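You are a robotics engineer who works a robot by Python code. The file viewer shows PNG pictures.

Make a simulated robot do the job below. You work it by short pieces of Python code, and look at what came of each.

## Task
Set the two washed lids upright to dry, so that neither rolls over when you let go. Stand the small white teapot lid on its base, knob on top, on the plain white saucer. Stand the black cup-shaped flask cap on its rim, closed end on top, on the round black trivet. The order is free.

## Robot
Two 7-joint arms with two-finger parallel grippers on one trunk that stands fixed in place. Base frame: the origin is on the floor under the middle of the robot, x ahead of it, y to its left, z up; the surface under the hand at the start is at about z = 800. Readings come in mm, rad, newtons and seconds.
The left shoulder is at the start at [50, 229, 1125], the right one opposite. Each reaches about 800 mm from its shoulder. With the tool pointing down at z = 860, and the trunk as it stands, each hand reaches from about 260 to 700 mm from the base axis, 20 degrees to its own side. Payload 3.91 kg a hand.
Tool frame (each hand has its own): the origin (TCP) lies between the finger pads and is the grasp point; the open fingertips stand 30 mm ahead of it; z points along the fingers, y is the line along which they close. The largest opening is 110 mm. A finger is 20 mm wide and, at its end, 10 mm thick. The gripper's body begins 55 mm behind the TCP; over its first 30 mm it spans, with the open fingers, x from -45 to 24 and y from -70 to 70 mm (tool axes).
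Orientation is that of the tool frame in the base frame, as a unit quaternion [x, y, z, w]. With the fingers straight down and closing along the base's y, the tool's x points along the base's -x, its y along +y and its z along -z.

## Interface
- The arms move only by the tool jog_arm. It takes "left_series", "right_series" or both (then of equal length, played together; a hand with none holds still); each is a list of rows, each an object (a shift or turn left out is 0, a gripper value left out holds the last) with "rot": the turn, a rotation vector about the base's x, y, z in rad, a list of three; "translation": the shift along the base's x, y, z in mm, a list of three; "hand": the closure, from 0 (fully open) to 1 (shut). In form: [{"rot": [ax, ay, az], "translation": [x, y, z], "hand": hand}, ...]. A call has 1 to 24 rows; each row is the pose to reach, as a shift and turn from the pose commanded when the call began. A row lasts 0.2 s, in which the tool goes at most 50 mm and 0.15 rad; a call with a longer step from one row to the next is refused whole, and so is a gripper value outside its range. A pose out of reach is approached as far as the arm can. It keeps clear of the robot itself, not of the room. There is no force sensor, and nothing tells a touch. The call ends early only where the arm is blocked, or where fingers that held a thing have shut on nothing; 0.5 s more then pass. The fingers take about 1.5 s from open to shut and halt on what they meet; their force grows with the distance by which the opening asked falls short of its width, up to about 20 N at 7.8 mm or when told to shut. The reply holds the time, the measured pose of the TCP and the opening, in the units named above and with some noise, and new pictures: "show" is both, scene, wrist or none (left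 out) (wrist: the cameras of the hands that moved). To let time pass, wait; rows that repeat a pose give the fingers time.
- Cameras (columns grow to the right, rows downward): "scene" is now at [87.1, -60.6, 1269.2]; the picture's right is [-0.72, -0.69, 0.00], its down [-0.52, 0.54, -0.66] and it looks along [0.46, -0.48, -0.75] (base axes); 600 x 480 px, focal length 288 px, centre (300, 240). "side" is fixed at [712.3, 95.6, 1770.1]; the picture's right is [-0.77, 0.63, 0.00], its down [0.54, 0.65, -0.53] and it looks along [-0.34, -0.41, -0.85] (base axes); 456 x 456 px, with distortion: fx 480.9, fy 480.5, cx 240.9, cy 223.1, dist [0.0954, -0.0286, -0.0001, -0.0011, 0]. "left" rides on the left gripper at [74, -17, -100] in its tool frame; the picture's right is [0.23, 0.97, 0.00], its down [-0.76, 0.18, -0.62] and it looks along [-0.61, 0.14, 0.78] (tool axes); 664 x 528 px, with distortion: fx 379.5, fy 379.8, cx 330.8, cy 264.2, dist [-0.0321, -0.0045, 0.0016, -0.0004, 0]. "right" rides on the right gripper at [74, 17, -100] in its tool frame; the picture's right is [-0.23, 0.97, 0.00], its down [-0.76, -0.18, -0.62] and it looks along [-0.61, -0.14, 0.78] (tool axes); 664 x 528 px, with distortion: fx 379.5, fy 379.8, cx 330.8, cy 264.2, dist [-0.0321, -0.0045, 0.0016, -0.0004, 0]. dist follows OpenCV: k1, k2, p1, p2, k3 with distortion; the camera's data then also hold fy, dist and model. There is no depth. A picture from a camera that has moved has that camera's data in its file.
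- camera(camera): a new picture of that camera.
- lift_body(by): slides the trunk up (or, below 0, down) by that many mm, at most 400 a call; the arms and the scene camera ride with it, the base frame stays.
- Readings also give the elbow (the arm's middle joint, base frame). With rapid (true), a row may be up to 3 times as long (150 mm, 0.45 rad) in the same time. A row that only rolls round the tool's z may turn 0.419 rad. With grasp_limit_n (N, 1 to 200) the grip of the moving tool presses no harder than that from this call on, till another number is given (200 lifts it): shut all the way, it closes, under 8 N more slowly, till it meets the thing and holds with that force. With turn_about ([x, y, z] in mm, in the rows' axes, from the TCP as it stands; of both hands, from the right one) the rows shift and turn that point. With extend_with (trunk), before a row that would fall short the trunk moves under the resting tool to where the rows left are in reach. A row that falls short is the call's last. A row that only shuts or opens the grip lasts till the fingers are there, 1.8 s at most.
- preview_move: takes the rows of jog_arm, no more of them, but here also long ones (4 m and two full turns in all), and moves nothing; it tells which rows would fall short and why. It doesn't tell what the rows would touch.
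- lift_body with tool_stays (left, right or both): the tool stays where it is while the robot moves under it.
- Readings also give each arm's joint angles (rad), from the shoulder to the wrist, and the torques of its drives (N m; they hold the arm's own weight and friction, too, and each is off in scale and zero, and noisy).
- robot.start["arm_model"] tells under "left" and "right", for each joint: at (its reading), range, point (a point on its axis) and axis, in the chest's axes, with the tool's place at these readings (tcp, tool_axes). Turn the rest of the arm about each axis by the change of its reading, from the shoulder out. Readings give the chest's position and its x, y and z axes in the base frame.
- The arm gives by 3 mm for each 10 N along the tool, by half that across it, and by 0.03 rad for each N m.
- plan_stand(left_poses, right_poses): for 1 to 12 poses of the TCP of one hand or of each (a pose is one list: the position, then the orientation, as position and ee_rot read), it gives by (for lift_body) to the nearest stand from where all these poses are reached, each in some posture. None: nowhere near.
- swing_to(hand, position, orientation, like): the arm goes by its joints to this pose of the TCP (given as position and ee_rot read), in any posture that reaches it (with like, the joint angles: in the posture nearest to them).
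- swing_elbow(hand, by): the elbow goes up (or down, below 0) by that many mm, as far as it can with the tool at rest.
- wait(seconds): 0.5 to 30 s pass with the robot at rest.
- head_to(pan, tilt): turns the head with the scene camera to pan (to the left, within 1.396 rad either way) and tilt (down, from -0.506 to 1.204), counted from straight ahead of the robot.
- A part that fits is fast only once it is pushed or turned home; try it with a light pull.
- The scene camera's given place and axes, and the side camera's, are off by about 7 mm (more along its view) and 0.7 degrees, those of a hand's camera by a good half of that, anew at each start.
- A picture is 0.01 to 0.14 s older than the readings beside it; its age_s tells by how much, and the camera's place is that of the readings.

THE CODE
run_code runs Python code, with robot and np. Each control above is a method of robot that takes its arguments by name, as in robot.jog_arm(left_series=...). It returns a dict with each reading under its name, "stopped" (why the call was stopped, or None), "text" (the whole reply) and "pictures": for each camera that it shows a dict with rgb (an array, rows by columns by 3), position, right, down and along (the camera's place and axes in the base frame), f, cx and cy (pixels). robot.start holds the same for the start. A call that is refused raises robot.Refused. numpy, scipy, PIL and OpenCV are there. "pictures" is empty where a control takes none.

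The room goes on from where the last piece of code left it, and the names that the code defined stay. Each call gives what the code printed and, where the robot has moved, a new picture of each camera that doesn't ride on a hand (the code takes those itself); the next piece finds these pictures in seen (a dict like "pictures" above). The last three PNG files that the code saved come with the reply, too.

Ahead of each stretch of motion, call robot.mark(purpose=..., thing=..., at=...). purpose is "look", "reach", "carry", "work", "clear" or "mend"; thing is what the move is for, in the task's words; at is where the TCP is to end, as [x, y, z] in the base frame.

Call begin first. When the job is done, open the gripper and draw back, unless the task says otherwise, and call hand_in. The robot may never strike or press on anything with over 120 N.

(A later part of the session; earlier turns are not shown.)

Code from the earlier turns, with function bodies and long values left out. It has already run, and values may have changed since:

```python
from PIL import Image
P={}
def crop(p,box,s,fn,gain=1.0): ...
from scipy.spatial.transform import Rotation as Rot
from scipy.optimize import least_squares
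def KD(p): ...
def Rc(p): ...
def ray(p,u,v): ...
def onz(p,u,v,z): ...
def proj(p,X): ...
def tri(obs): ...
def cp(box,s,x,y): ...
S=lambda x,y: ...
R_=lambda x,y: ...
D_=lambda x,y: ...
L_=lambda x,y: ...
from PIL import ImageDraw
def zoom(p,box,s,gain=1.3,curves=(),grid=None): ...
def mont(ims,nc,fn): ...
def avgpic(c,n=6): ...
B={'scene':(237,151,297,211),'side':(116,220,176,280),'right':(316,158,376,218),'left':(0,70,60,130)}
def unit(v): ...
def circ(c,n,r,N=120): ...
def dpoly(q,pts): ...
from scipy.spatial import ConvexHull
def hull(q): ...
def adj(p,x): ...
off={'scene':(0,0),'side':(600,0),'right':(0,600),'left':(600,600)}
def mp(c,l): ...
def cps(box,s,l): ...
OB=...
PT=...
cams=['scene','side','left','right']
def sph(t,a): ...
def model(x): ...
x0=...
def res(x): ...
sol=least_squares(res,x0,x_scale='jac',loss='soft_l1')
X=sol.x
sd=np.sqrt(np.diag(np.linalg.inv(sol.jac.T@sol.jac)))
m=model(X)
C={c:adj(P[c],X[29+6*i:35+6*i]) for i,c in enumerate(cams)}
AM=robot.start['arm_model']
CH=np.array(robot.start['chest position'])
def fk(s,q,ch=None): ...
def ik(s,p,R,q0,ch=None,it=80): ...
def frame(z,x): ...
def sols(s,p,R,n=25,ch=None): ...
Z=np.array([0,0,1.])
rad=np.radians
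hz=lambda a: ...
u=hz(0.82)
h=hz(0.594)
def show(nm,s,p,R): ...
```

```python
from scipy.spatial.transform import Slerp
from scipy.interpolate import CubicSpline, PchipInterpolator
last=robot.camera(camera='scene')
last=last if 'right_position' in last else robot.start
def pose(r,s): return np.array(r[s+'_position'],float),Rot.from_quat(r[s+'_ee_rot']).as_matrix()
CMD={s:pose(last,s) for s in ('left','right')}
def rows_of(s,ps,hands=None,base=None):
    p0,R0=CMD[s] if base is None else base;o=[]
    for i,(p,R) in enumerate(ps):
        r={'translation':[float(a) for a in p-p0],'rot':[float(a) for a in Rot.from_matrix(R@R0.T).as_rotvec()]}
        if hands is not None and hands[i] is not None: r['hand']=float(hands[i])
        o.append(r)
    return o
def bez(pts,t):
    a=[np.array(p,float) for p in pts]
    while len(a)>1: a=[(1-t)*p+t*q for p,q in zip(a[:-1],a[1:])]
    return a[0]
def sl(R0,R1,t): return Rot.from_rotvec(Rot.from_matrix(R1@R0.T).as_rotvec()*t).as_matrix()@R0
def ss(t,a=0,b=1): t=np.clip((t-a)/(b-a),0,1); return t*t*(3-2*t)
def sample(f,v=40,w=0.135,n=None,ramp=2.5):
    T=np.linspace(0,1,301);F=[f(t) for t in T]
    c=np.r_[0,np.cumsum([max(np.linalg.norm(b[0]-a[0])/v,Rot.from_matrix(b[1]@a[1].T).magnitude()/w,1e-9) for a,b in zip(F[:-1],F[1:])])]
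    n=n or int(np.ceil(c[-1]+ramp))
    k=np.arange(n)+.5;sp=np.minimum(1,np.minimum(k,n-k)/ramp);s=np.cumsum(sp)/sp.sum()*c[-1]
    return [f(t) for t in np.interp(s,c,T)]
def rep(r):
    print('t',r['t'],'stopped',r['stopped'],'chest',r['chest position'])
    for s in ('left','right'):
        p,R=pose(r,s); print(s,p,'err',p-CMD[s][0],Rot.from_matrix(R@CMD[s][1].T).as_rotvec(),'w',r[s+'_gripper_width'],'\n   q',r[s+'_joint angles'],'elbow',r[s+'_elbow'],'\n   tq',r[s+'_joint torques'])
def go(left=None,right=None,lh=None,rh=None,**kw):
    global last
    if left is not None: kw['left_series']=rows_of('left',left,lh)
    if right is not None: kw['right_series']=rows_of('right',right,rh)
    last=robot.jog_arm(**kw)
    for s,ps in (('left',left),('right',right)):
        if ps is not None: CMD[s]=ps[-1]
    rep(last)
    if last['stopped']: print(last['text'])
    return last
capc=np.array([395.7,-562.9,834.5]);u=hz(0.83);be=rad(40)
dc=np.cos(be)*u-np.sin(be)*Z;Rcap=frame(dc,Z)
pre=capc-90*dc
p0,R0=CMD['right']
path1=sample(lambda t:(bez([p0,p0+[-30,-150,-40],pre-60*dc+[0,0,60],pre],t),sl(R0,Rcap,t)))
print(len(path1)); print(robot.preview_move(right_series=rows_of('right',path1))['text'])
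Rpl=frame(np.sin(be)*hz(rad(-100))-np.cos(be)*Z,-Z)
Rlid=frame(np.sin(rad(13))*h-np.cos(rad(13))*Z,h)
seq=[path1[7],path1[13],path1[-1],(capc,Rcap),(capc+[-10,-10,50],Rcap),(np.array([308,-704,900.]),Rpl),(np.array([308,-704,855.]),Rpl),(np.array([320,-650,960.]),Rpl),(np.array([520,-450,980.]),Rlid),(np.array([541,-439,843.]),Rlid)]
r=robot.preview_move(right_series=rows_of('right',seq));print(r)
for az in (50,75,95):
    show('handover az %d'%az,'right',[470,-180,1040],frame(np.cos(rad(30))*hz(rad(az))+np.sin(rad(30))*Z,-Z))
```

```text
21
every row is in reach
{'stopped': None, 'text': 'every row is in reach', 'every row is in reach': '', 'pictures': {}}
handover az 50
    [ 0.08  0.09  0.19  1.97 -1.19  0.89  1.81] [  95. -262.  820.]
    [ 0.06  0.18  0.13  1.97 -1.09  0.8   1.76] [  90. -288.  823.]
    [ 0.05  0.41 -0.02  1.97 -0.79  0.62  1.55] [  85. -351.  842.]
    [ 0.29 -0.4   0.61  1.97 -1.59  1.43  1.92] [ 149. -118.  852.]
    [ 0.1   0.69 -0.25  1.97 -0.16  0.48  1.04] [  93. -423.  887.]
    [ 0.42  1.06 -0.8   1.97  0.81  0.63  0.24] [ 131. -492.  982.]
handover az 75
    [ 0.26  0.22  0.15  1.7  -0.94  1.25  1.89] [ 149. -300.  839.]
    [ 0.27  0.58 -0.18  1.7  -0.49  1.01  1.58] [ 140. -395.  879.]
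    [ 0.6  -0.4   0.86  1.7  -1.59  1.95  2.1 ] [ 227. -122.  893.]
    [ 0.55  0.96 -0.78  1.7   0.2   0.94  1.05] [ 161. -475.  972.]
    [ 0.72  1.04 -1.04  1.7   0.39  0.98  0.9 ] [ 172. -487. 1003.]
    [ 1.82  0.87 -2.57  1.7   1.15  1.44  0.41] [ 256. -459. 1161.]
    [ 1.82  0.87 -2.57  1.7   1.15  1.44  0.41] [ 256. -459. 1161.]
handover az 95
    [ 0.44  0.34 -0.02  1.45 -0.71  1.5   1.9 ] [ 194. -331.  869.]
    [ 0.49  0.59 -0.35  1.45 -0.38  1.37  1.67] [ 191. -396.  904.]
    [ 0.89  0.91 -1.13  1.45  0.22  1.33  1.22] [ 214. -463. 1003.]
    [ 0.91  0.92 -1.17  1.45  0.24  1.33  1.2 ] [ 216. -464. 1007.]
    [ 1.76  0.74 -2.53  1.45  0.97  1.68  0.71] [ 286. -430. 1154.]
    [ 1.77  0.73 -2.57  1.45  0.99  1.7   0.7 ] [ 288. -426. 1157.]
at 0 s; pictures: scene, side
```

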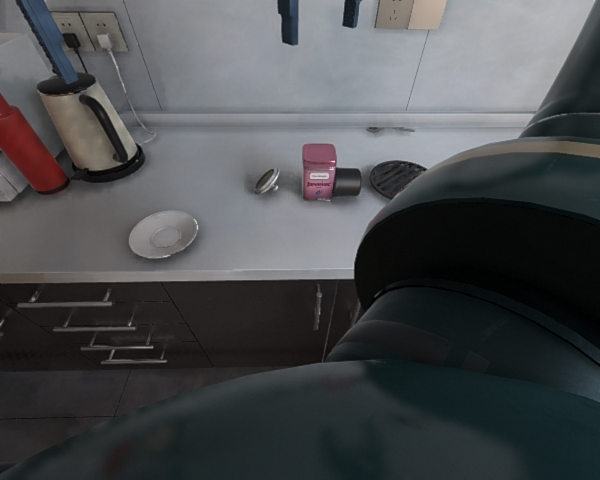

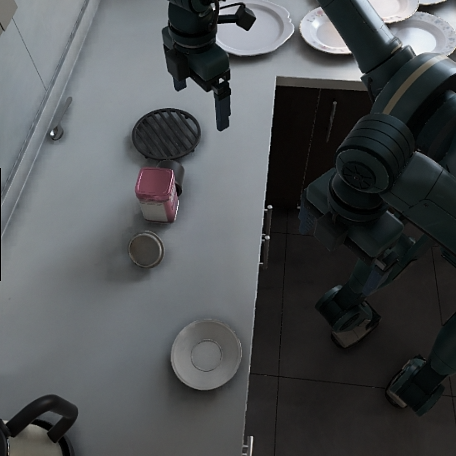

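```python
def box(x,y,z,n=4): return np.array(np.meshgrid(np.linspace(*x,n),np.linspace(*y,n+2),np.linspace(*z,n))).reshape(3,-1).T
def handpts(s,w=110):
    sg=1 if s=='right' else -1
    return np.vstack([box((-10,10),(w/2,w/2+12),(-55,30)),box((-10,10),(-w/2-12,-w/2),(-55,30)),box((-45,24),(-70,70),(-85,-55)),box((-50,50),(-55,55),(-200,-85)),box((50,98),(sg*17-25,sg*17+25),(-130,-85))])
def tind(s,p,R,w=110):
    Q=handpts(s,w)@R.T+p-[450,-520,0];a=hz(0.77);b=np.cross(Z,a)
    d=np.c_[np.abs(Q@a)-36,np.abs(Q@b)-36,Q[:,2]-914];return np.linalg.norm(np.maximum(d,0),axis=1).min(),Q[:,2].min()
cl=np.array([tind('right',*a) for a in path1]);print(cl.min(0))
if cl[:,0].min()>30:
    robot.mark(purpose='reach',thing='black flask cap',at=[float(a) for a in capc-8*dc])
    go(right=path1)
    A1=avgpic('right',3);Image.fromarray(A1['rgb'].astype(np.uint8)).save('r.png')
    zoom(A1,(0,0,664,400),2,1.6,curves=[proj(adj(A1,X[47:53]),m[k]) for k in ['cap','triv']]).save('r.png')
```

```text
[ 67.227 865.407]
t 4.7 stopped None chest [0.6, 0.2, 1125.7]
left [ 411.9  -61.8 1207.1] err [0. 0. 0.] [0. 0. 0.] w 109.9 
   q [2.119, -0.03, -1.419, 1.121, -1.11, 1.906, -1.868] elbow [311.9, 199.9, 1291.3] 
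   tq [13.37, 2.89, 5.42, -2.51, 0.15, -0.03, -0.08]
right [ 349.5 -613.9  891.3] err [ 0.329 -0.124 -1.051] [ 0.001 -0.005 -0.004] w 109.9 
   q [0.204, 1.705, -0.895, 1.087, -0.12, 1.208, -1.958] elbow [56.9, -538.6, 1155.8] 
   tq [4.23, 15.47, 5.73, -1.91, 0.65, 0.18, 0.0]
at 5 s; pictures: scene, side, r.png
```

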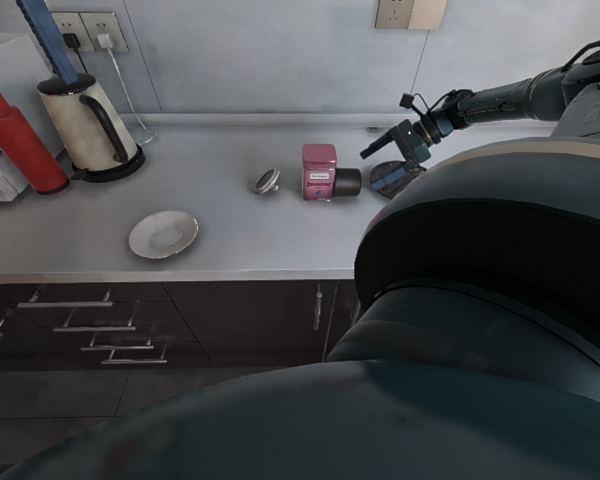

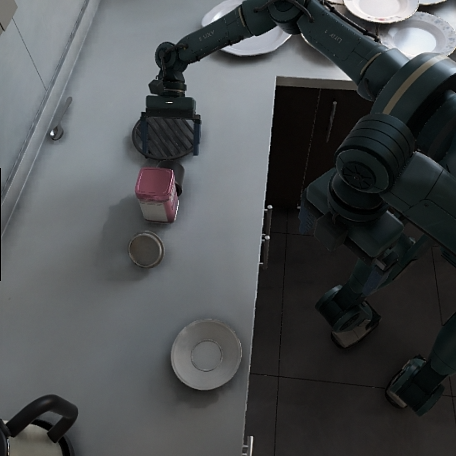

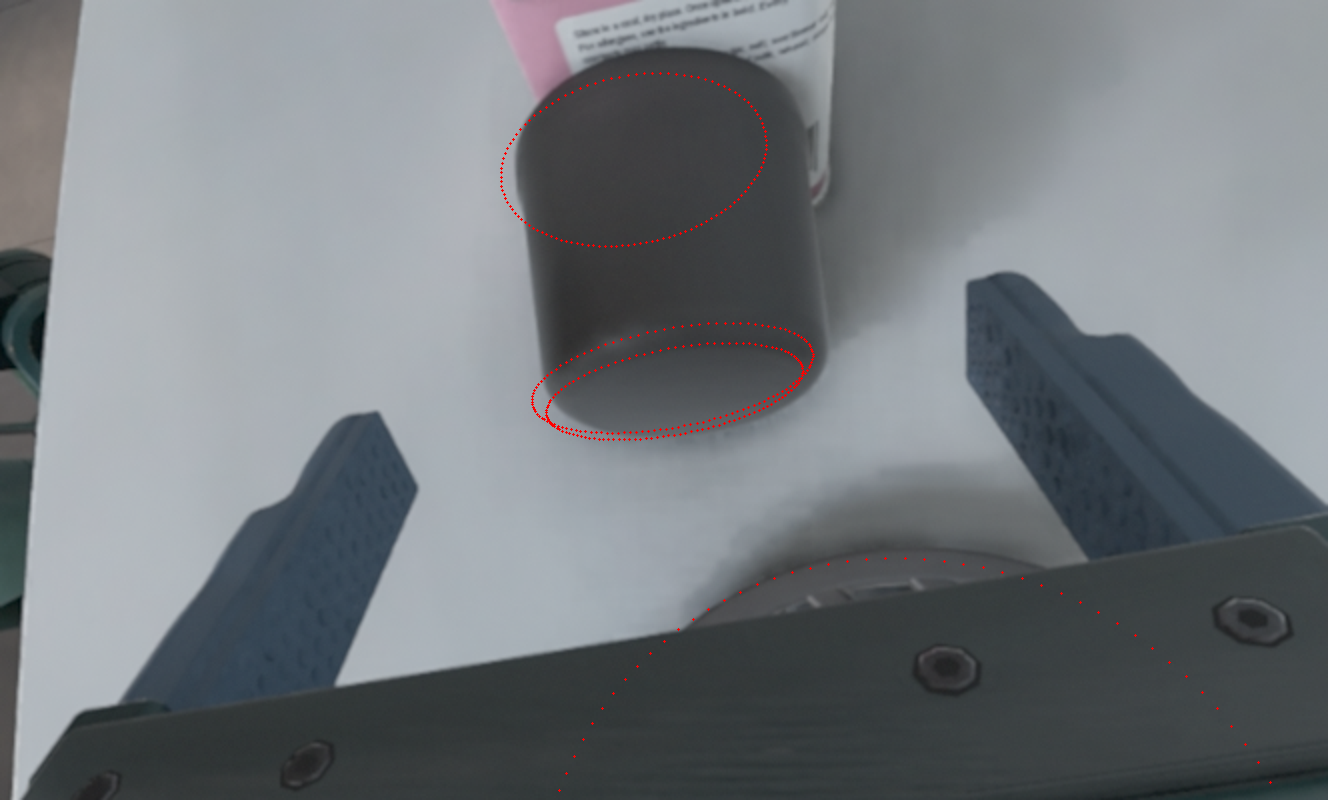

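```python
P['A1']=A1; camof={'scene':0,'side':1,'left':2,'right':3,'A1':3}
poseA1=pose(last,'right')
OB.append(('cap','A1',cps((0,0),2,[(516,165),(523,120),(550,88),(600,60),(680,46),(740,58),(785,88),(805,135),(815,220),(825,300),(829,350),(815,385),(770,413),(700,432),(630,435),(580,423),(548,395),(536,320),(525,240)])))
OB.append(('triv','A1',cps((0,0),2,[(690,622),(740,588),(810,560),(890,549),(970,552),(1030,564)])))
tips=cps((0,0),2,[(378,411),(418,487),(966,282),(967,375)])
def model(x):
    n=sph(x[3],x[4]);c=x[:3];Z=[0,0,1]
    u=sph(x[23],x[22])
    m={'flange':circ(c,n,x[5]),'base':circ(c+n*x[7],n,x[6]),'knob':c-n*x[8],
       'srim':circ(x[9:12],Z,x[12]),'swell':circ([x[9],x[10],x[13]],Z,x[14]),'triv':circ(x[15:18],Z,x[18]),
       'caprim':circ(x[19:22]+u*x[25]/2,u,x[24]+x[53]),'tin':x[26:29]}
    m['cap']=np.vstack([m['caprim']]+[circ(x[19:22]-u*(x[25]/2-4+4*np.sin(a)),u,x[24]-x[53]-4+4*np.cos(a)) for a in (0,.8,1.57)])
    m['tips']=np.array([[x[54],-55,x[55]],[-x[54],-55,x[55]],[x[54],55,x[55]],[-x[54],55,x[55]]])@poseA1[1].T+poseA1[0]
    return m
def res(x):
    m=model(x);C={c:adj(P[c],x[29+6*i:35+6*i]) for c,i in camof.items()};r=[]
    for k,c,pts in OB:
        q=proj(C[c],m[k]); r+=list(dpoly(hull(q) if k=='cap' else q,pts)/0.6)
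    for k,c,uv in PT: r+=list((proj(C[c],m[k])[0]-uv)/0.7)
    for i,c in enumerate(cams):
        s=1 if i<2 else .55
        r+=list(x[29+6*i:35+6*i]/(s*np.array([4,4,6,.007,.007,.007])))
    r.append((x[23]-np.pi/2+2*x[53]/(x[25]-4))/0.005)
    r+=[(x[54]-10)/1,(x[55]-30)/1,(m['cap'][:,2].min()-m['flange'][:,2].min())/1]
    r+=list((proj(C['A1'],m['tips'])-tips).ravel()/1.5)
    return np.array(r)
sol=least_squares(res,np.r_[X[:53],1,10,30],x_scale='jac',loss='soft_l1');X=sol.x
sd=np.sqrt(np.diag(np.linalg.inv(sol.jac.T@sol.jac)))
for nm,a,b in [('lid',0,9),('saucer',9,15),('triv',15,19),('cap',19,26),('tin',26,29),('ex',53,56)]+[(c,29+6*i,35+6*i) for i,c in enumerate(cams)]: print(nm,X[a:b],'\n    ',sd[a:b])
print(np.std(sol.fun),sol.fun[-8:]); m=model(X); print(m['flange'][:,2].min(),m['knob'],m['cap'][:,2].min())
zoom(A1,(150,0,550,330),3,1.6,curves=[proj(adj(A1,X[47:53]),m[k]) for k in ['cap','triv','tips']]).save('r.png')
zoom(seen['scene'],(290,70,490,220),6,1.6).save('s.png')
```

```text
lid [ 544.923 -440.462  829.534    0.728    0.6     42.555   35.578   10.165   24.915] 
     [1.116 0.937 1.691 0.01  0.015 0.405 0.389 0.51  1.222]
saucer [ 579.987 -174.81   818.817   70.121  806.864   31.471] 
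     [1.569 1.541 2.008 0.435 2.166 0.297]
triv [ 309.403 -703.81   820.536   87.878] 
     [0.799 0.813 1.929 0.457]
cap [ 397.096 -565.74   837.5      0.79     1.539   34.9     63.331] 
     [0.619 0.599 1.273 0.007 0.011 0.251 0.54 ]
tin [ 450.759 -522.335  914.209] 
     [1.385 1.279 2.763]
ex [ 1.347  9.205 29.908] 
     [0.171 0.33  0.905]
scene [ 4.322 -0.432 -0.277 -0.007 -0.014  0.007] 
     [4.127 3.116 2.146 0.005 0.005 0.003]
side [-2.085  0.546  7.241  0.003 -0.002  0.001] 
     [3.852 3.22  4.508 0.003 0.003 0.004]
left [-1.666 -0.679  0.5   -0.002  0.006  0.001] 
     [2.415 1.764 2.227 0.003 0.005 0.003]
right [-0.984  2.878  4.711  0.002  0.004 -0.001] 
     [0.55  0.826 0.991 0.002 0.003 0.002]
0.7878700320972694 [-0.008 -0.338  0.056 -0.338  0.317  0.121 -0.28   0.522]
801.2375002788574 [ 531.244 -449.812  810.927] 802.2722278128971
at 5 s; pictures: r.png, s.png
```

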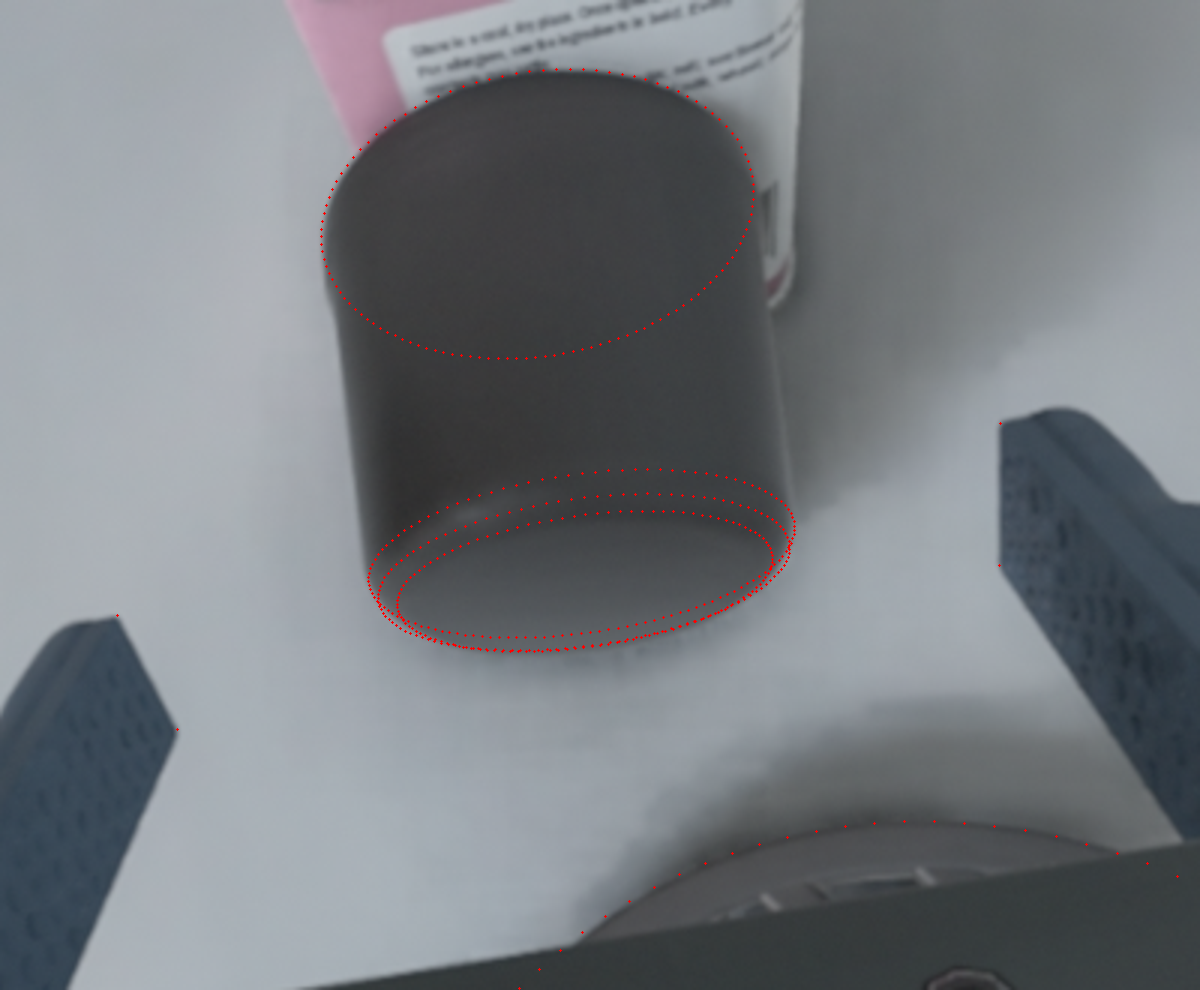

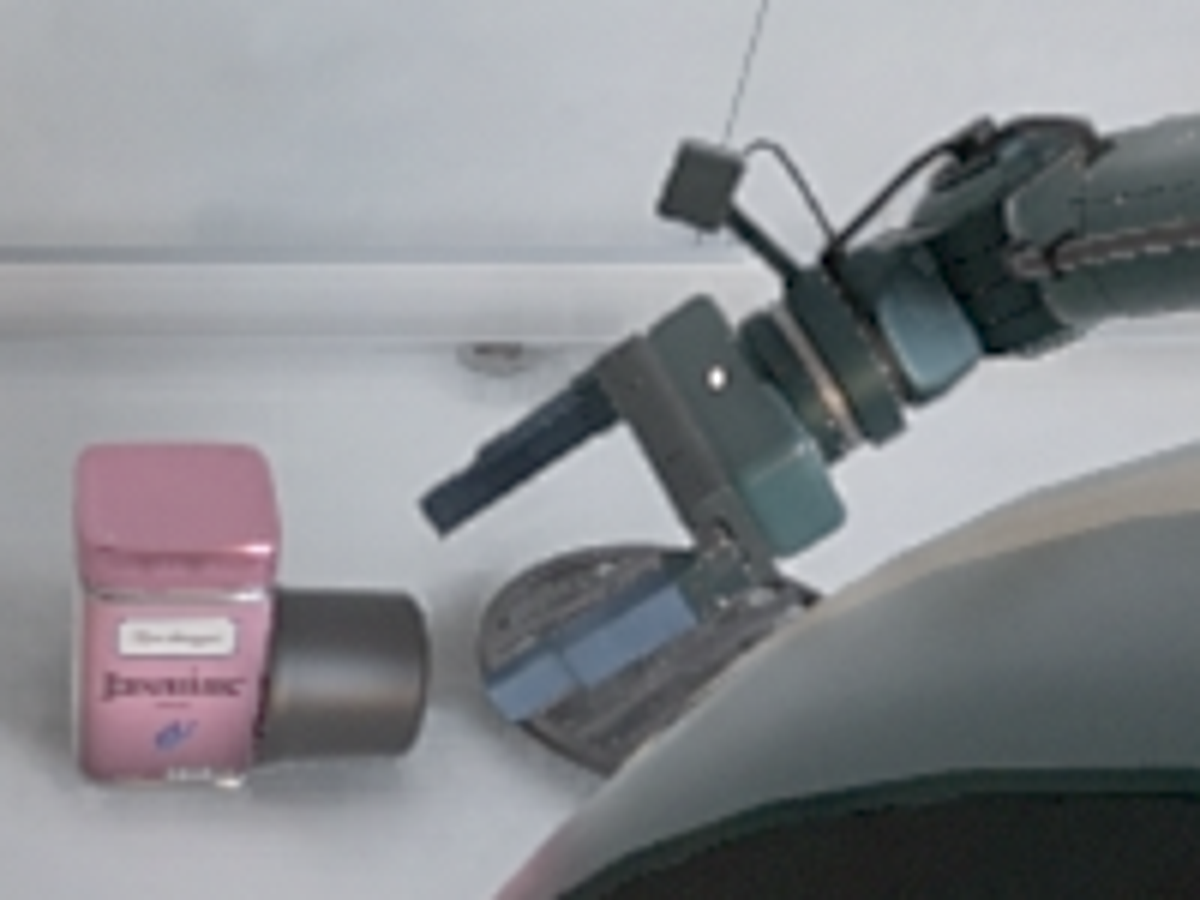

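```python
capc=np.array([397.1,-565.7,837.0]);u=hz(0.79)
dc=np.cos(be)*u-np.sin(be)*Z;Rcap=frame(dc,Z)
g=capc-6*u-10*dc
p0,R0=CMD['right']
path=sample(lambda t:(bez([p0,g-40*dc,g],t),sl(R0,Rcap,ss(t,0,.7))),v=20)
print(np.array([tind('right',*a) for a in path]).min(0))
n=len(path)
go(right=path+[path[-1]],rh=list(np.linspace(0,0.15,n))+[1])
A2=avgpic('right',3);poseA2=pose(last,'right')
zoom(A2,(0,0,664,450),2,1.6,curves=[proj(adj(A2,X[47:53]),m[k]) for k in ['cap']]).save('r.png')
```

```text
[ 22.405 816.484]
t 7.6 stopped None chest [0.6, 0.2, 1125.7]
left [ 411.9  -61.8 1207.1] err [0. 0. 0.] [0. 0. 0.] w 109.9 
   q [2.119, -0.03, -1.419, 1.121, -1.11, 1.906, -1.868] elbow [311.9, 199.9, 1291.3] 
   tq [13.27, 2.85, 5.41, -2.15, 0.13, -0.01, -0.08]
right [ 386.6 -575.5  842.9] err [-0.885 -0.096 -0.528] [ 0.001 -0.004 -0.002] w 73.3 
   q [0.216, 1.583, -0.827, 1.164, -0.25, 1.019, -1.862] elbow [67.2, -538.9, 1115.8] 
   tq [5.68, 13.78, 6.49, -1.19, 0.6, 0.27, 0.07]
at 8 s; pictures: scene, side, r.png
```

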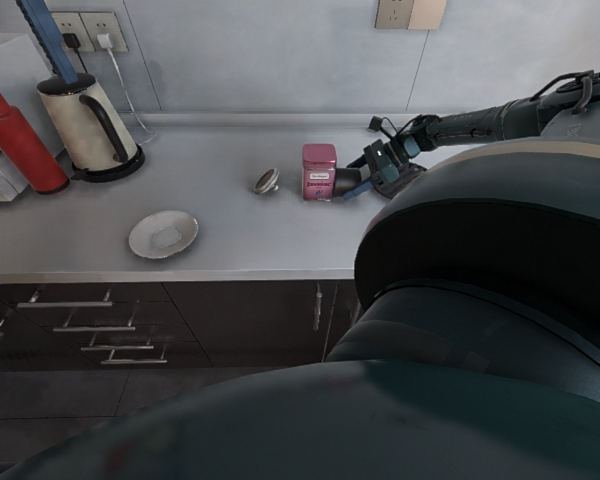

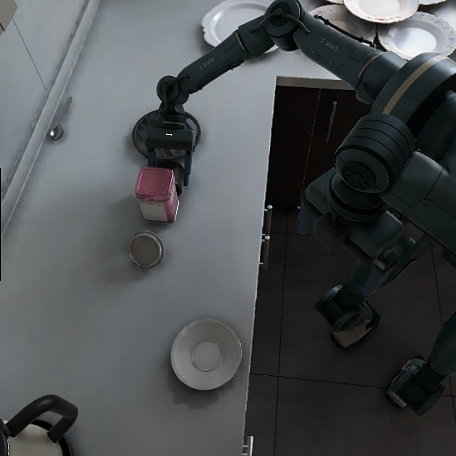

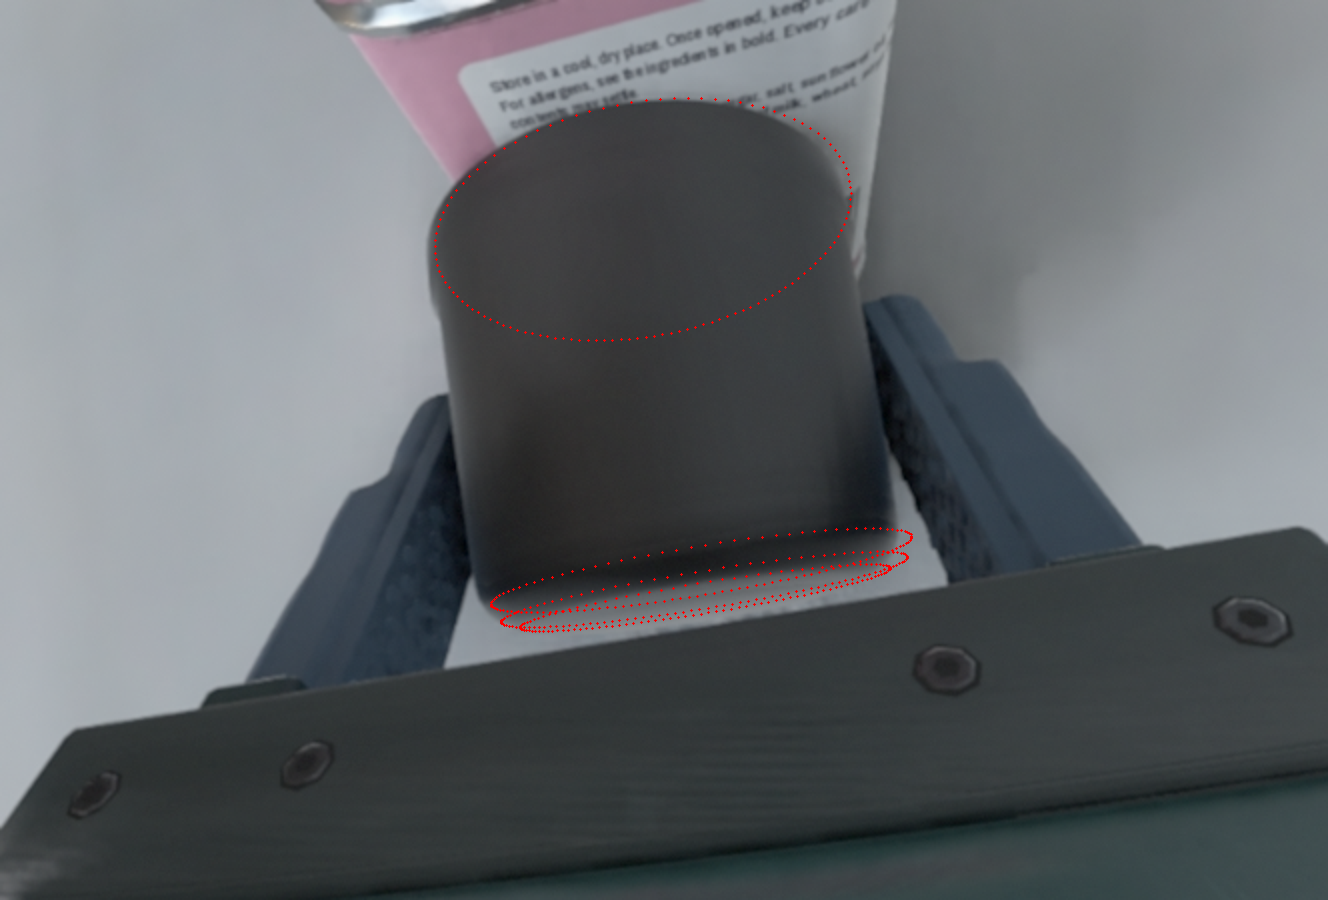

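```python
r=robot.camera(camera='right');print(r['text'])
A2=avgpic('right',3)
w=73.3
def fing(ps,w): return np.array([[x,y,z] for x in (-9.2,9.2) for y in (-w/2,w/2) for z in np.linspace(-30,30,13)])@ps[1].T+ps[0]
zoom(A2,(160,30,520,350),4,2.0,curves=[proj(adj(A2,X[47:53]),fing(poseA2,w))]).save('r.png')
```

```text
taken
at 8 s; pictures: r.png
```

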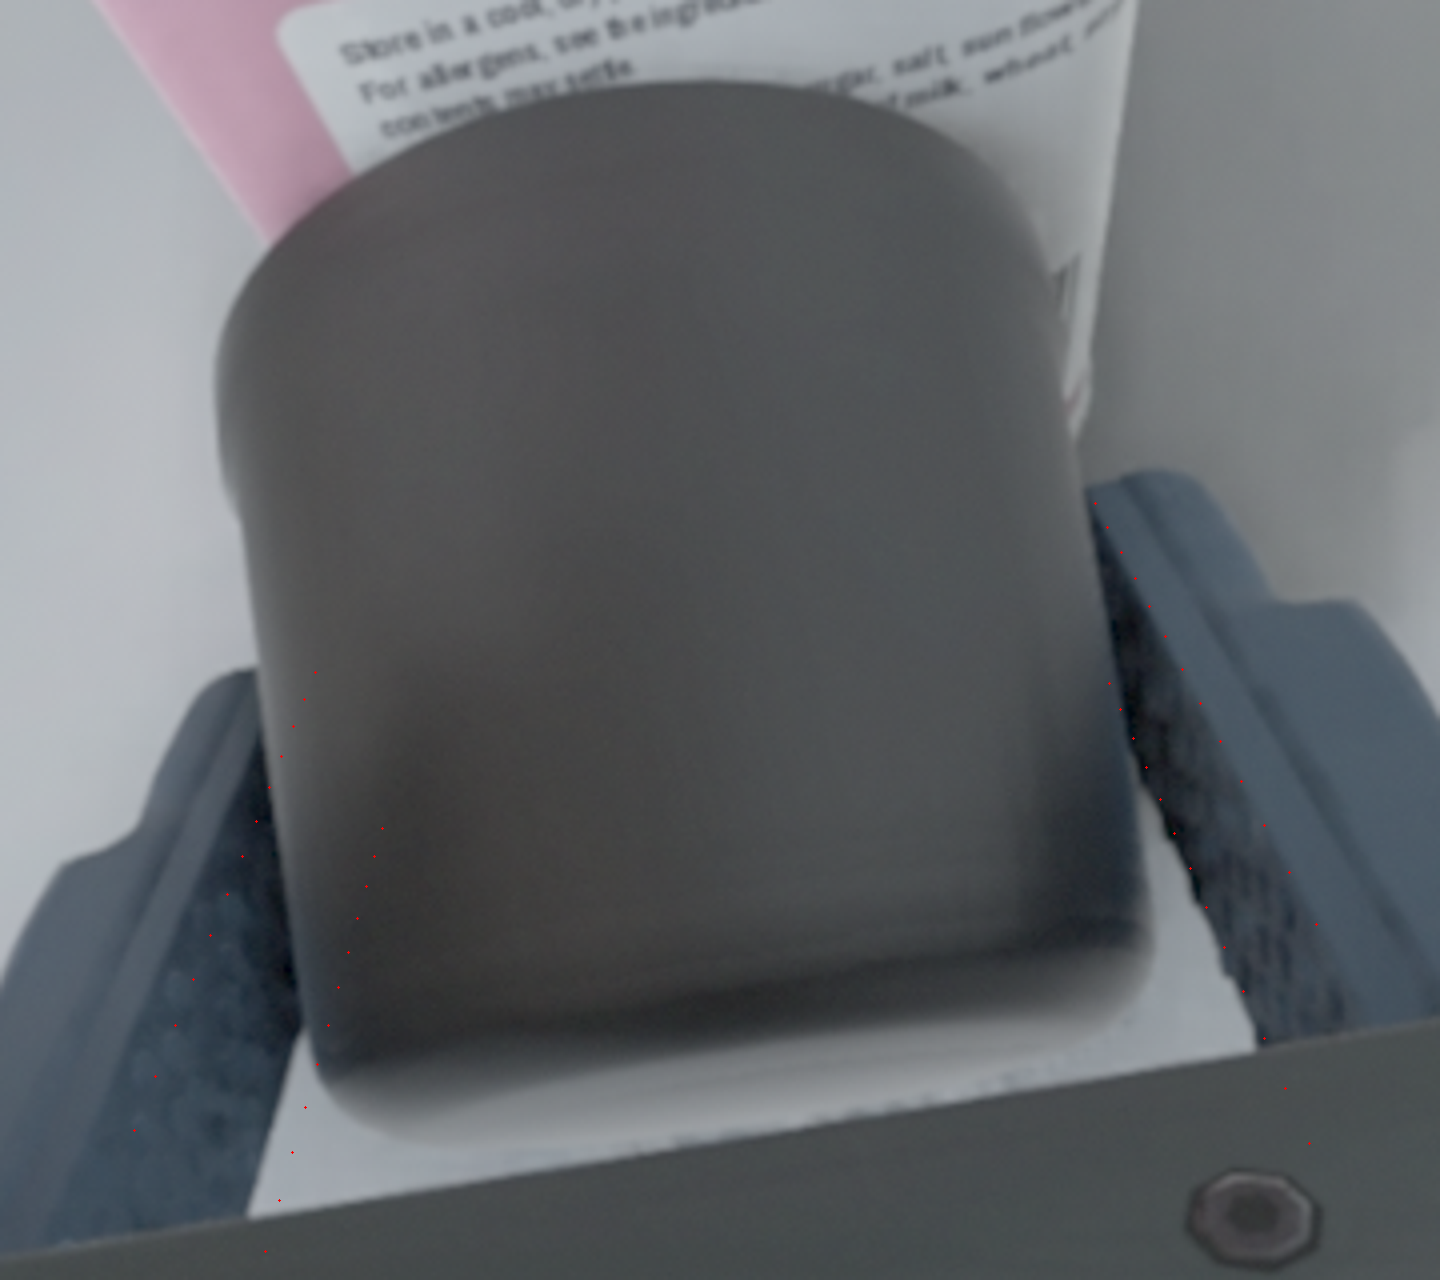

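```python
def zoom(p,box,s,gain=1.3,curves=(),rr=1.6):
    im=Image.fromarray(np.clip((p['rgb']/255.)**(1/gain)*255,0,255).astype(np.uint8)).crop(box)
    im=im.resize((im.width*s,im.height*s),Image.BICUBIC); d=ImageDraw.Draw(im)
    for c in curves:
        q=(np.array(c)+.5-np.array(box[:2]))*s-.5
        for x,y in q: d.ellipse([x-rr,y-rr,x+rr,y+rr],fill=(255,0,0))
    return im
for A,ps in ((A1,poseA1),(A2,poseA2)): print(ps[1].T@(A['position']-ps[0]),(Rc(A)@ps[1]).ravel())
capA2=cps((160,30),4,[(216,390),(228,315),(275,240),(360,172),(480,115),(600,87),(710,80),(830,92),(930,130),(1000,190),(1045,270),(1065,380),(1090,520),(1115,680),(1140,830),(1153,950),(1130,1012),(1060,1045),(400,1138),(340,1105),(308,1030),(285,860),(260,670),(243,540)])
def capm(c,u,r,L,tp):
    return np.vstack([circ(c+u*L/2,u,r+tp)]+[circ(c-u*(L/2-5+5*np.sin(a)),u,r-tp-5+5*np.cos(a)) for a in (0,.5,1,1.57)])
CA2=adj(A2,X[47:53])
for r_ in (34.5,35.5,36.5):
    f=lambda y:np.r_[dpoly(hull(proj(CA2,capm(y[:3],sph(y[4],y[3]),r_,y[5],y[6]))),capA2),(y[4]-np.pi/2+2*y[6]/59)/0.01]
    s=least_squares(f,[397,-566,837,.79,1.54,63,1.3],x_scale='jac');print(r_,s.x,np.std(s.fun),poseA2[1].T@(s.x[:3]-poseA2[0]))
mont([zoom(A1,(40,110,664,380),2,2.0,curves=[proj(adj(A1,X[47:53]),fing(poseA1,110))]),zoom(A2,(40,110,664,380),2,2.0,curves=[proj(CA2,fing(poseA2,73.3))])],1,'r.png')
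```

```text
[ 72.205  17.456 -99.475] [-0.227  0.974  0.001 -0.762 -0.177 -0.623 -0.607 -0.142  0.782]
[ 74.104  16.143 -99.723] [-0.227  0.974 -0.    -0.761 -0.178 -0.624 -0.607 -0.142  0.782]
34.5 [ 396.033 -564.62   838.652    0.782    1.542   62.702    1.141] 0.8405947145579282 [ 5.934 -0.995 13.755]
35.5 [ 396.678 -563.361  835.147    0.782    1.541   64.495    1.174] 0.8600808773033348 [ 4.105 -1.432 17.033]
36.5 [ 397.322 -562.103  831.643    0.782    1.54    66.289    1.206] 0.8794812780436878 [ 2.276 -1.87  20.31 ]
at 8 s; pictures: r.png
```

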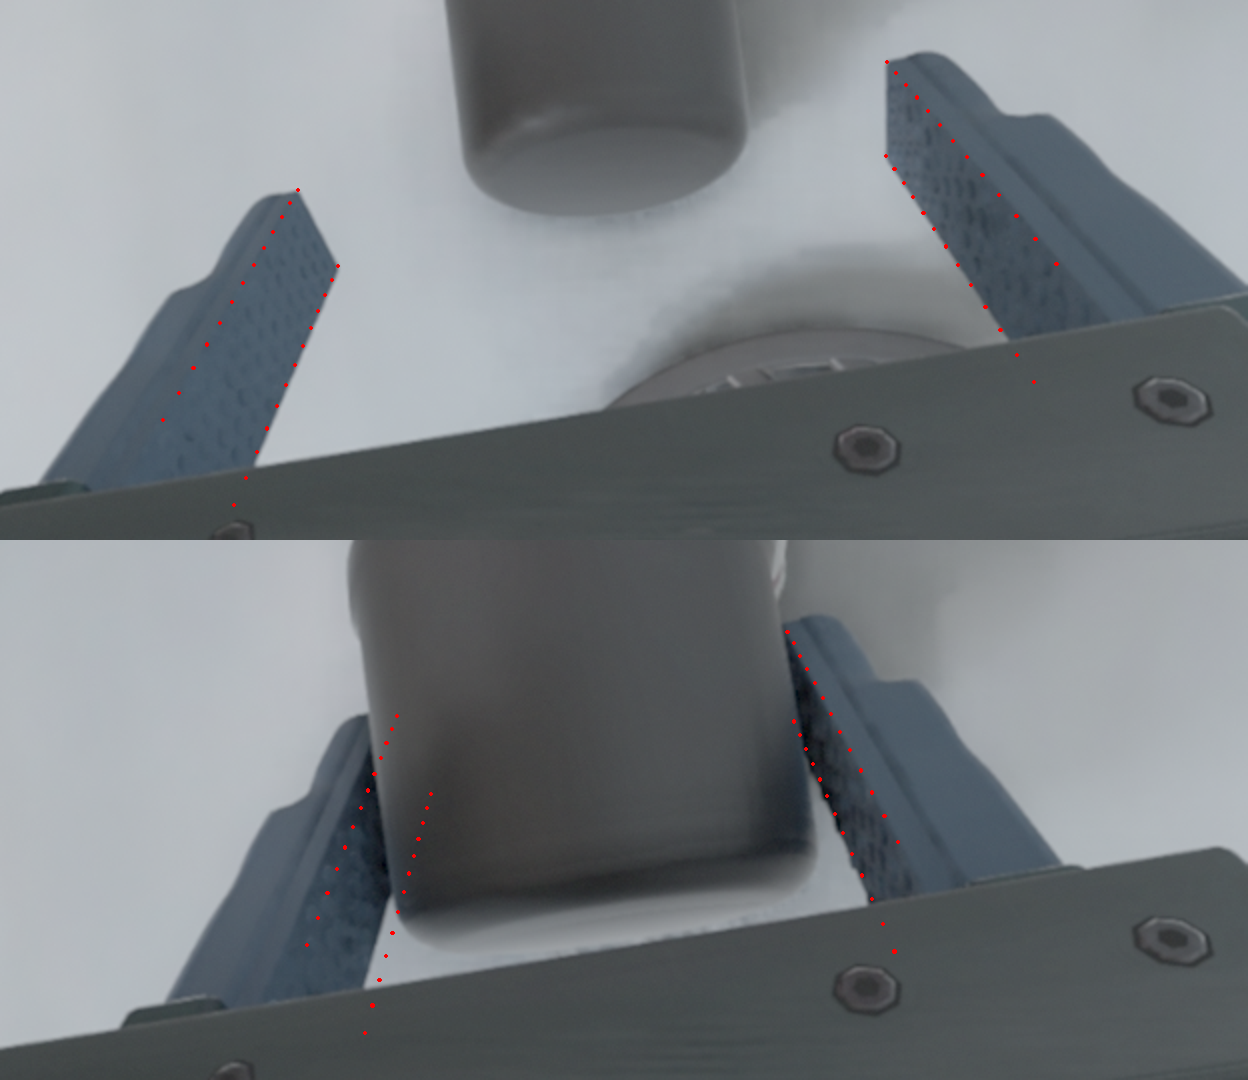

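```python
MOUNT={'right':dict(position=np.array([74,17,-100.]),right=[-0.227,0.974,0],down=[-0.7615,-0.1775,-0.6235],along=[-0.607,-0.1417,0.782]),
       'left':dict(position=np.array([74,-17,-100.]),right=[0.227,0.974,0],down=[-0.7615,0.1775,-0.6235],along=[-0.607,0.1417,0.782])}
for s in MOUNT:
    for k in ('f','fy','cx','cy','dist'): MOUNT[s][k]=P[s][k]
P['A2']=A2;camof['A2']=3
OB2=OB+[('cap2','A2',capA2)]
def res2(x):
    m=model(x);C={c:adj(P[c],x[29+6*i:35+6*i]) for c,i in camof.items()};r=[]
    for j,c in enumerate(['right','left','A1','A2']):
        C[c]=adj(C[c],x[59+6*j:65+6*j]); r+=list(x[59+6*j:65+6*j]/np.array([.7,.7,.7,.0015,.0015,.0015]))
    m['cap']=capm(x[19:22],sph(x[23],x[22]),x[24],x[25],x[53])
    m['cap2']=capm(x[19:22]+[x[56],x[57],0],sph(x[23],x[22]+x[58]),x[24],x[25],x[53]); r+=[x[56]/1.5,x[57]/1.5,x[58]/.02]
    for k,c,pts in OB2:
        q=proj(C[c],m[k]); r+=list(dpoly(hull(q) if k in('cap','cap2') else q,pts)/0.6)
    for k,c,uv in PT: r+=list((proj(C[c],m[k])[0]-uv)/0.7)
    for i,c in enumerate(cams):
        s=1 if i<2 else .55
        r+=list(x[29+6*i:35+6*i]/(s*np.array([4,4,6,.007,.007,.007])))
    r.append((x[23]-np.pi/2+2*x[53]/(x[25]-4))/0.01)
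    r+=[(x[54]-10)/1,(x[55]-30)/1,(m['cap'][:,2].min()-m['flange'][:,2].min())/1,(x[24]-36.3)/0.6]
    T=np.array([[x[54],-55,x[55]],[-x[54],-55,x[55]],[x[54],55,x[55]],[-x[54],55,x[55]]])
    r+=list((proj(adj(MOUNT['right'],x[47:53]),T)-tips).ravel()/1.5)
    return np.array(r)
sol=least_squares(res2,np.r_[X[:56],np.zeros(27)],x_scale='jac',loss='soft_l1',max_nfev=25);X=sol.x
sd=np.sqrt(np.diag(np.linalg.inv(sol.jac.T@sol.jac)))
for nm,a,b in [('lid',0,9),('saucer',9,15),('triv',15,19),('cap',19,26),('tin',26,29),('ex',53,59)]+[(c,29+6*i,35+6*i) for i,c in enumerate(cams)]: print(nm,X[a:b],'\n    ',sd[a:b])
print(np.std(sol.fun),sol.fun[-8:]); m=model(X); print(m['flange'][:,2].min(),m['knob'],m['cap'][:,2].min())
```

```text
lid [ 546.18  -439.607  826.604    0.73     0.597   42.795   35.788   10.242   25.005] 
     [1.232 1.019 1.608 0.01  0.015 0.398 0.384 0.514 1.219]
saucer [ 581.173 -172.723  816.442   70.396  804.387   31.592] 
     [1.632 1.482 2.003 0.41  2.139 0.29 ]
triv [ 309.557 -704.424  817.353   88.282] 
     [1.024 1.098 1.857 0.482]
cap [ 397.521 -565.727  834.762    0.789    1.559   35.209   63.617] 
     [0.839 0.804 1.282 0.006 0.008 0.234 0.412]
tin [ 451.775 -521.964  911.911] 
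     [1.441 1.366 2.715]
ex [ 1.401  9.222 30.075 -1.113  0.839 -0.005] 
     [0.103 0.329 0.919 0.951 0.911 0.007]
scene [ 3.477  0.274 -1.498 -0.004 -0.013  0.007] 
     [3.905 2.987 2.161 0.004 0.005 0.003]
side [-1.873  1.753  4.146  0.004 -0.002  0.002] 
     [3.785 3.492 4.104 0.003 0.003 0.004]
left [-0.683 -0.387  0.847 -0.001  0.003  0.   ] 
     [1.927 1.759 2.195 0.003 0.004 0.003]
right [-0.34   4.116  6.163 -0.002  0.003 -0.001] 
     [0.579 0.84  1.004 0.003 0.003 0.002]
0.8011912736636944 [ 0.074 -0.166  0.125 -0.108  0.109  0.193 -0.448  0.615]
798.0765959955668 [ 532.391 -448.976  807.966] 798.530220049844
at 8 s; pictures: none, as the robot has not moved
```

```python
pg=np.array([387.0,-575.5,843.1]);Rg=poseA2[1]
cap_t=Rg.T@(np.array([396.4,-564.9,834.8])-pg); ax_t=Rg.T@sph(1.55,0.784); print(cap_t,ax_t)
rim_t=cap_t+ax_t*31.9
def upright(ax_t,az,down=True):
    # rotation that takes tool-frame axis to -Z with the tool z leaning toward azimuth az
    A=frame(ax_t,[0,0,1]);Bm=frame(-Z,hz(az));return Bm@A.T
Rpl=upright(ax_t,rad(-105))
triv=np.array([309.5,-704.4,818.5])
ppl=triv-Rpl@rim_t;print(ppl,Rpl[:,2])
p0,R0=CMD['right'];pe=ppl+[0,0,16]
path=sample(lambda t:(bez([p0,p0-10*u+[0,0,75],pe+[0,0,65],pe],t),sl(R0,Rpl,ss(t,.1,.92))),v=30,w=0.125)
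capP=capm(cap_t,ax_t,35.3,63.8,1.2)
for p,R in path:
    Q=capP@R.T+p; print(np.round(p),np.round(tind('right',p,R,74)),round(Q[:,2].min()),round(((Q-[452,-522,0])@u).max(),1))
pv=robot.preview_move(right_series=rows_of('right',path))['text'];print(len(path),pv)
if pv=='every row is in reach' and min(tind('right',p,R,74)[0] for p,R in path)>14:
    robot.mark(purpose='carry',thing='black flask cap',at=[float(a) for a in ppl])
    go(right=path)
    A3=avgpic('right',3);poseA3=pose(last,'right')
    zoom(A3,(0,0,664,450),2,1.8,curves=[proj(adj(A3,X[47:53]),m['triv']),proj(adj(MOUNT['right'],X[47:53]),capP)],rr=1).save('r.png')
```

```text
[ 2.679 -0.828 16.179] [0.656 0.004 0.755]
[ 312.54  -696.317  864.365] [-0.17  -0.634 -0.755]
[ 387. -576.  849.] [ 18. 822.] 805 -37.7
[ 383. -581.  865.] [ 24. 838.] 821 -43.3
[ 376. -593.  885.] [ 38. 856.] 837 -56.4
[ 370. -602.  895.] [ 49. 863.] 842 -64.5
[ 365. -610.  901.] [ 60. 867.] 844 -71.9
[ 360. -618.  906.] [ 69. 870.] 846 -79.4
[ 356. -625.  909.] [ 79. 873.] 847 -87.1
[ 351. -632.  912.] [ 88. 876.] 849 -95.4
[ 347. -639.  915.] [ 97. 879.] 850 -104.2
[ 343. -646.  916.] [ 92. 881.] 852 -113.6
[ 339. -653.  917.] [ 82. 881.] 854 -123.7
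[ 335. -660.  917.] [ 69. 881.] 856 -134.3
[ 330. -667.  916.] [ 56. 881.] 857 -145.7
[ 326. -674.  915.] [ 45. 881.] 859 -157.8
[ 321. -681.  911.] [ 39. 879.] 859 -170.8
[ 316. -691.  902.] [ 32. 872.] 855 -186.2
[ 313. -696.  886.] [ 28. 857.] 840 -193.0
[ 313. -696.  880.] [ 27. 851.] 834 -193.4
18 every row is in reach
t 12.0 stopped None chest [0.5, 0.4, 1125.2]
left [ 411.8  -61.5 1207.2] err [-0.1  0.3  0.1] [ 0.    -0.     0.002] w 109.9 
   q [2.119, -0.03, -1.419, 1.119, -1.11, 1.908, -1.869] elbow [311.9, 199.9, 1291.3] 
   tq [13.91, 3.04, 5.24, -2.42, 0.12, -0.01, -0.1]
right [ 311.5 -695.9  879.9] err [-1.04   0.417 -0.465] [-0.     0.004 -0.002] w 71.4 
   q [-0.731, 2.293, -0.45, 1.534, -1.567, 0.737, -0.935] elbow [195.0, -466.8, 1261.3] 
   tq [9.51, 8.45, 1.62, -3.41, -0.42, 0.42, 0.0]
at 12 s; pictures: scene, side, r.png
```

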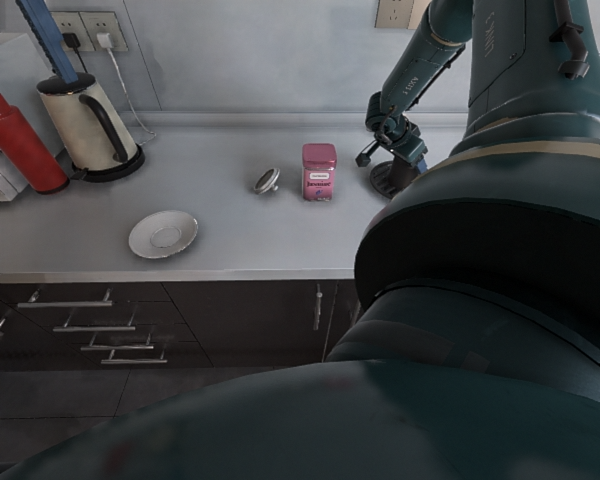

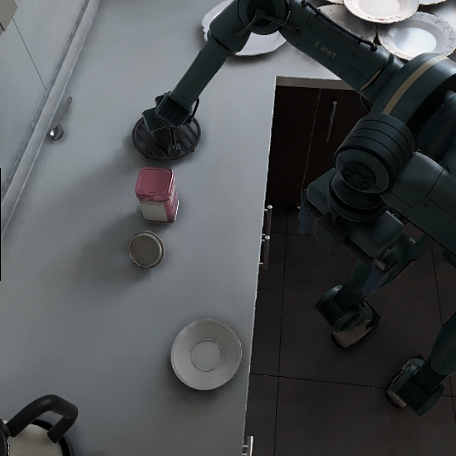

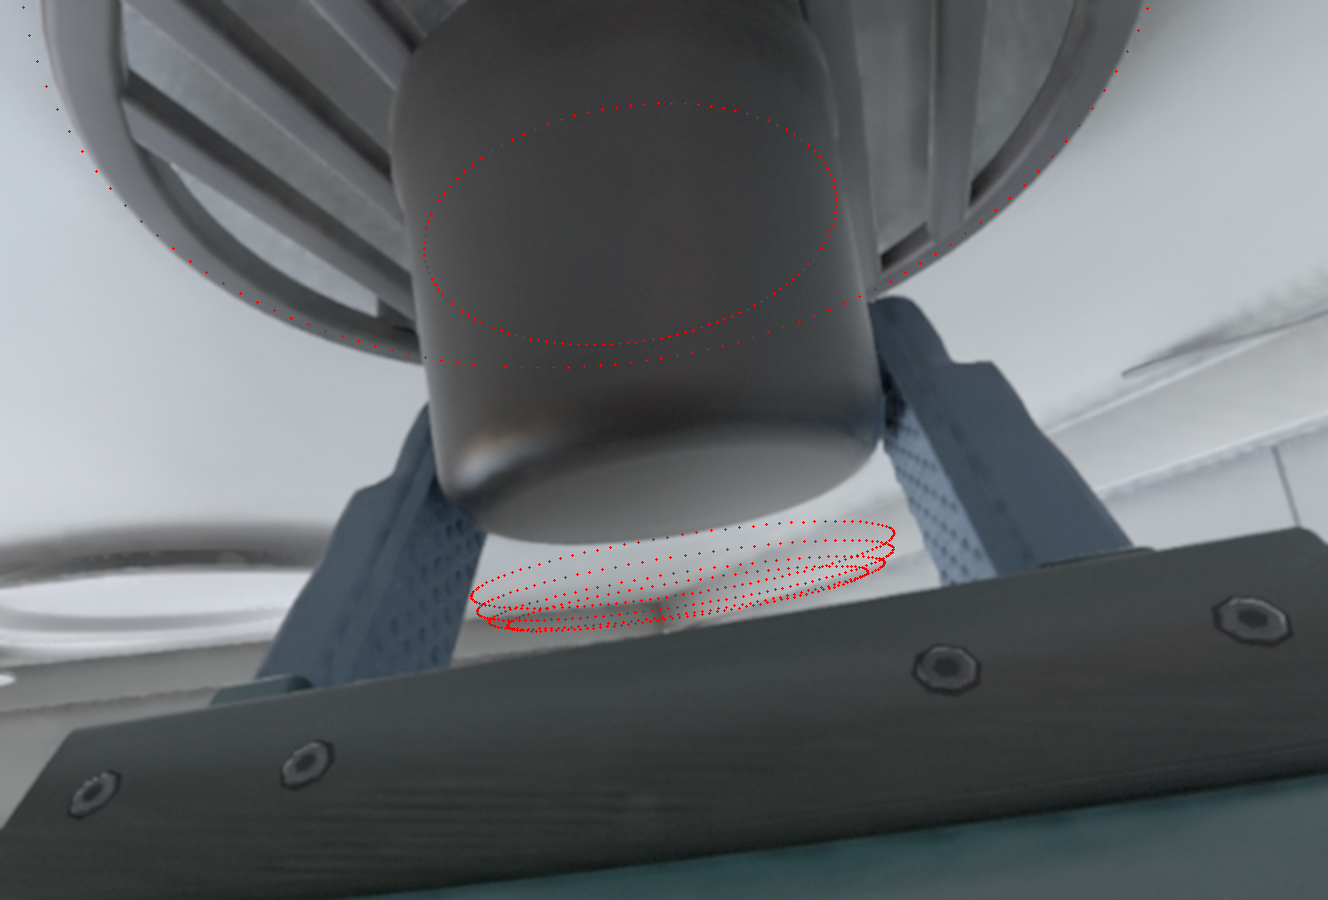

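```python
capA3=cps((0,0),2,[(462,3),(425,38),(400,80),(391,130),(396,185),(408,250),(420,340),(432,420),(443,485),(480,528),(560,543),(660,533),(760,508),(840,473),(880,435),(880,370),(868,290),(850,200),(833,100),(822,45),(795,12)])
CA3=adj(A3,X[47:53])
for r_ in (35.2,36.3):
    f=lambda y:np.r_[dpoly(hull(proj(CA3,capm(y[:3],unit([y[3],y[4],-1]),r_,r_*1.812,1.25))),capA3)]
    s=least_squares(f,[310,-704,850,0,0],x_scale='jac');ax=unit([s.x[3],s.x[4],-1]);Q=capm(s.x[:3],ax,r_,r_*1.812,1.25)
    print(r_,s.x,np.std(s.fun),'rim z',Q[:121,2].min(),Q[:121,2].max(),poseA3[1].T@(s.x[:3]-poseA3[0]))
trA3=cps((0,0),2,[(44,10),(55,80),(90,150),(150,225),(230,292),(320,338),(410,363),(890,288),(970,238),(1050,165),(1110,85),(1143,10)])
f=lambda y:dpoly(proj(CA3,circ(y,Z,88.3)),trA3)
s2=least_squares(f,[310,-704,818]);print(s2.x,np.std(s2.fun))
A3b=avgpic('right',2);print(np.abs(A3b['rgb']-A3['rgb']).mean())
zoom(A3b,(0,0,664,350),2,1.8,curves=[proj(CA3,Q)],rr=1).save('r.png')
zoom(avgpic('scene'),(345,115,455,215),9,1.9,curves=[proj(adj(P['scene'],X[29:35]),Q[::3])],rr=1).save('s.png')
```

```text
35.2 [ 311.297 -696.095  850.575   -0.009    0.019] 1.4840099076497406 rim z 817.9361366548688 819.4460085997099 [19.082  0.077 22.268]
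36.3 [ 309.917 -699.412  848.667   -0.008    0.02 ] 1.5115915629548695 rim z 814.960652598952 816.6146083813994 [17.653 -0.393 26.048]
[ 308.119 -707.949  817.876] 0.8081793225375639
4.876690632479412
at 12 s; pictures: r.png, s.png
```

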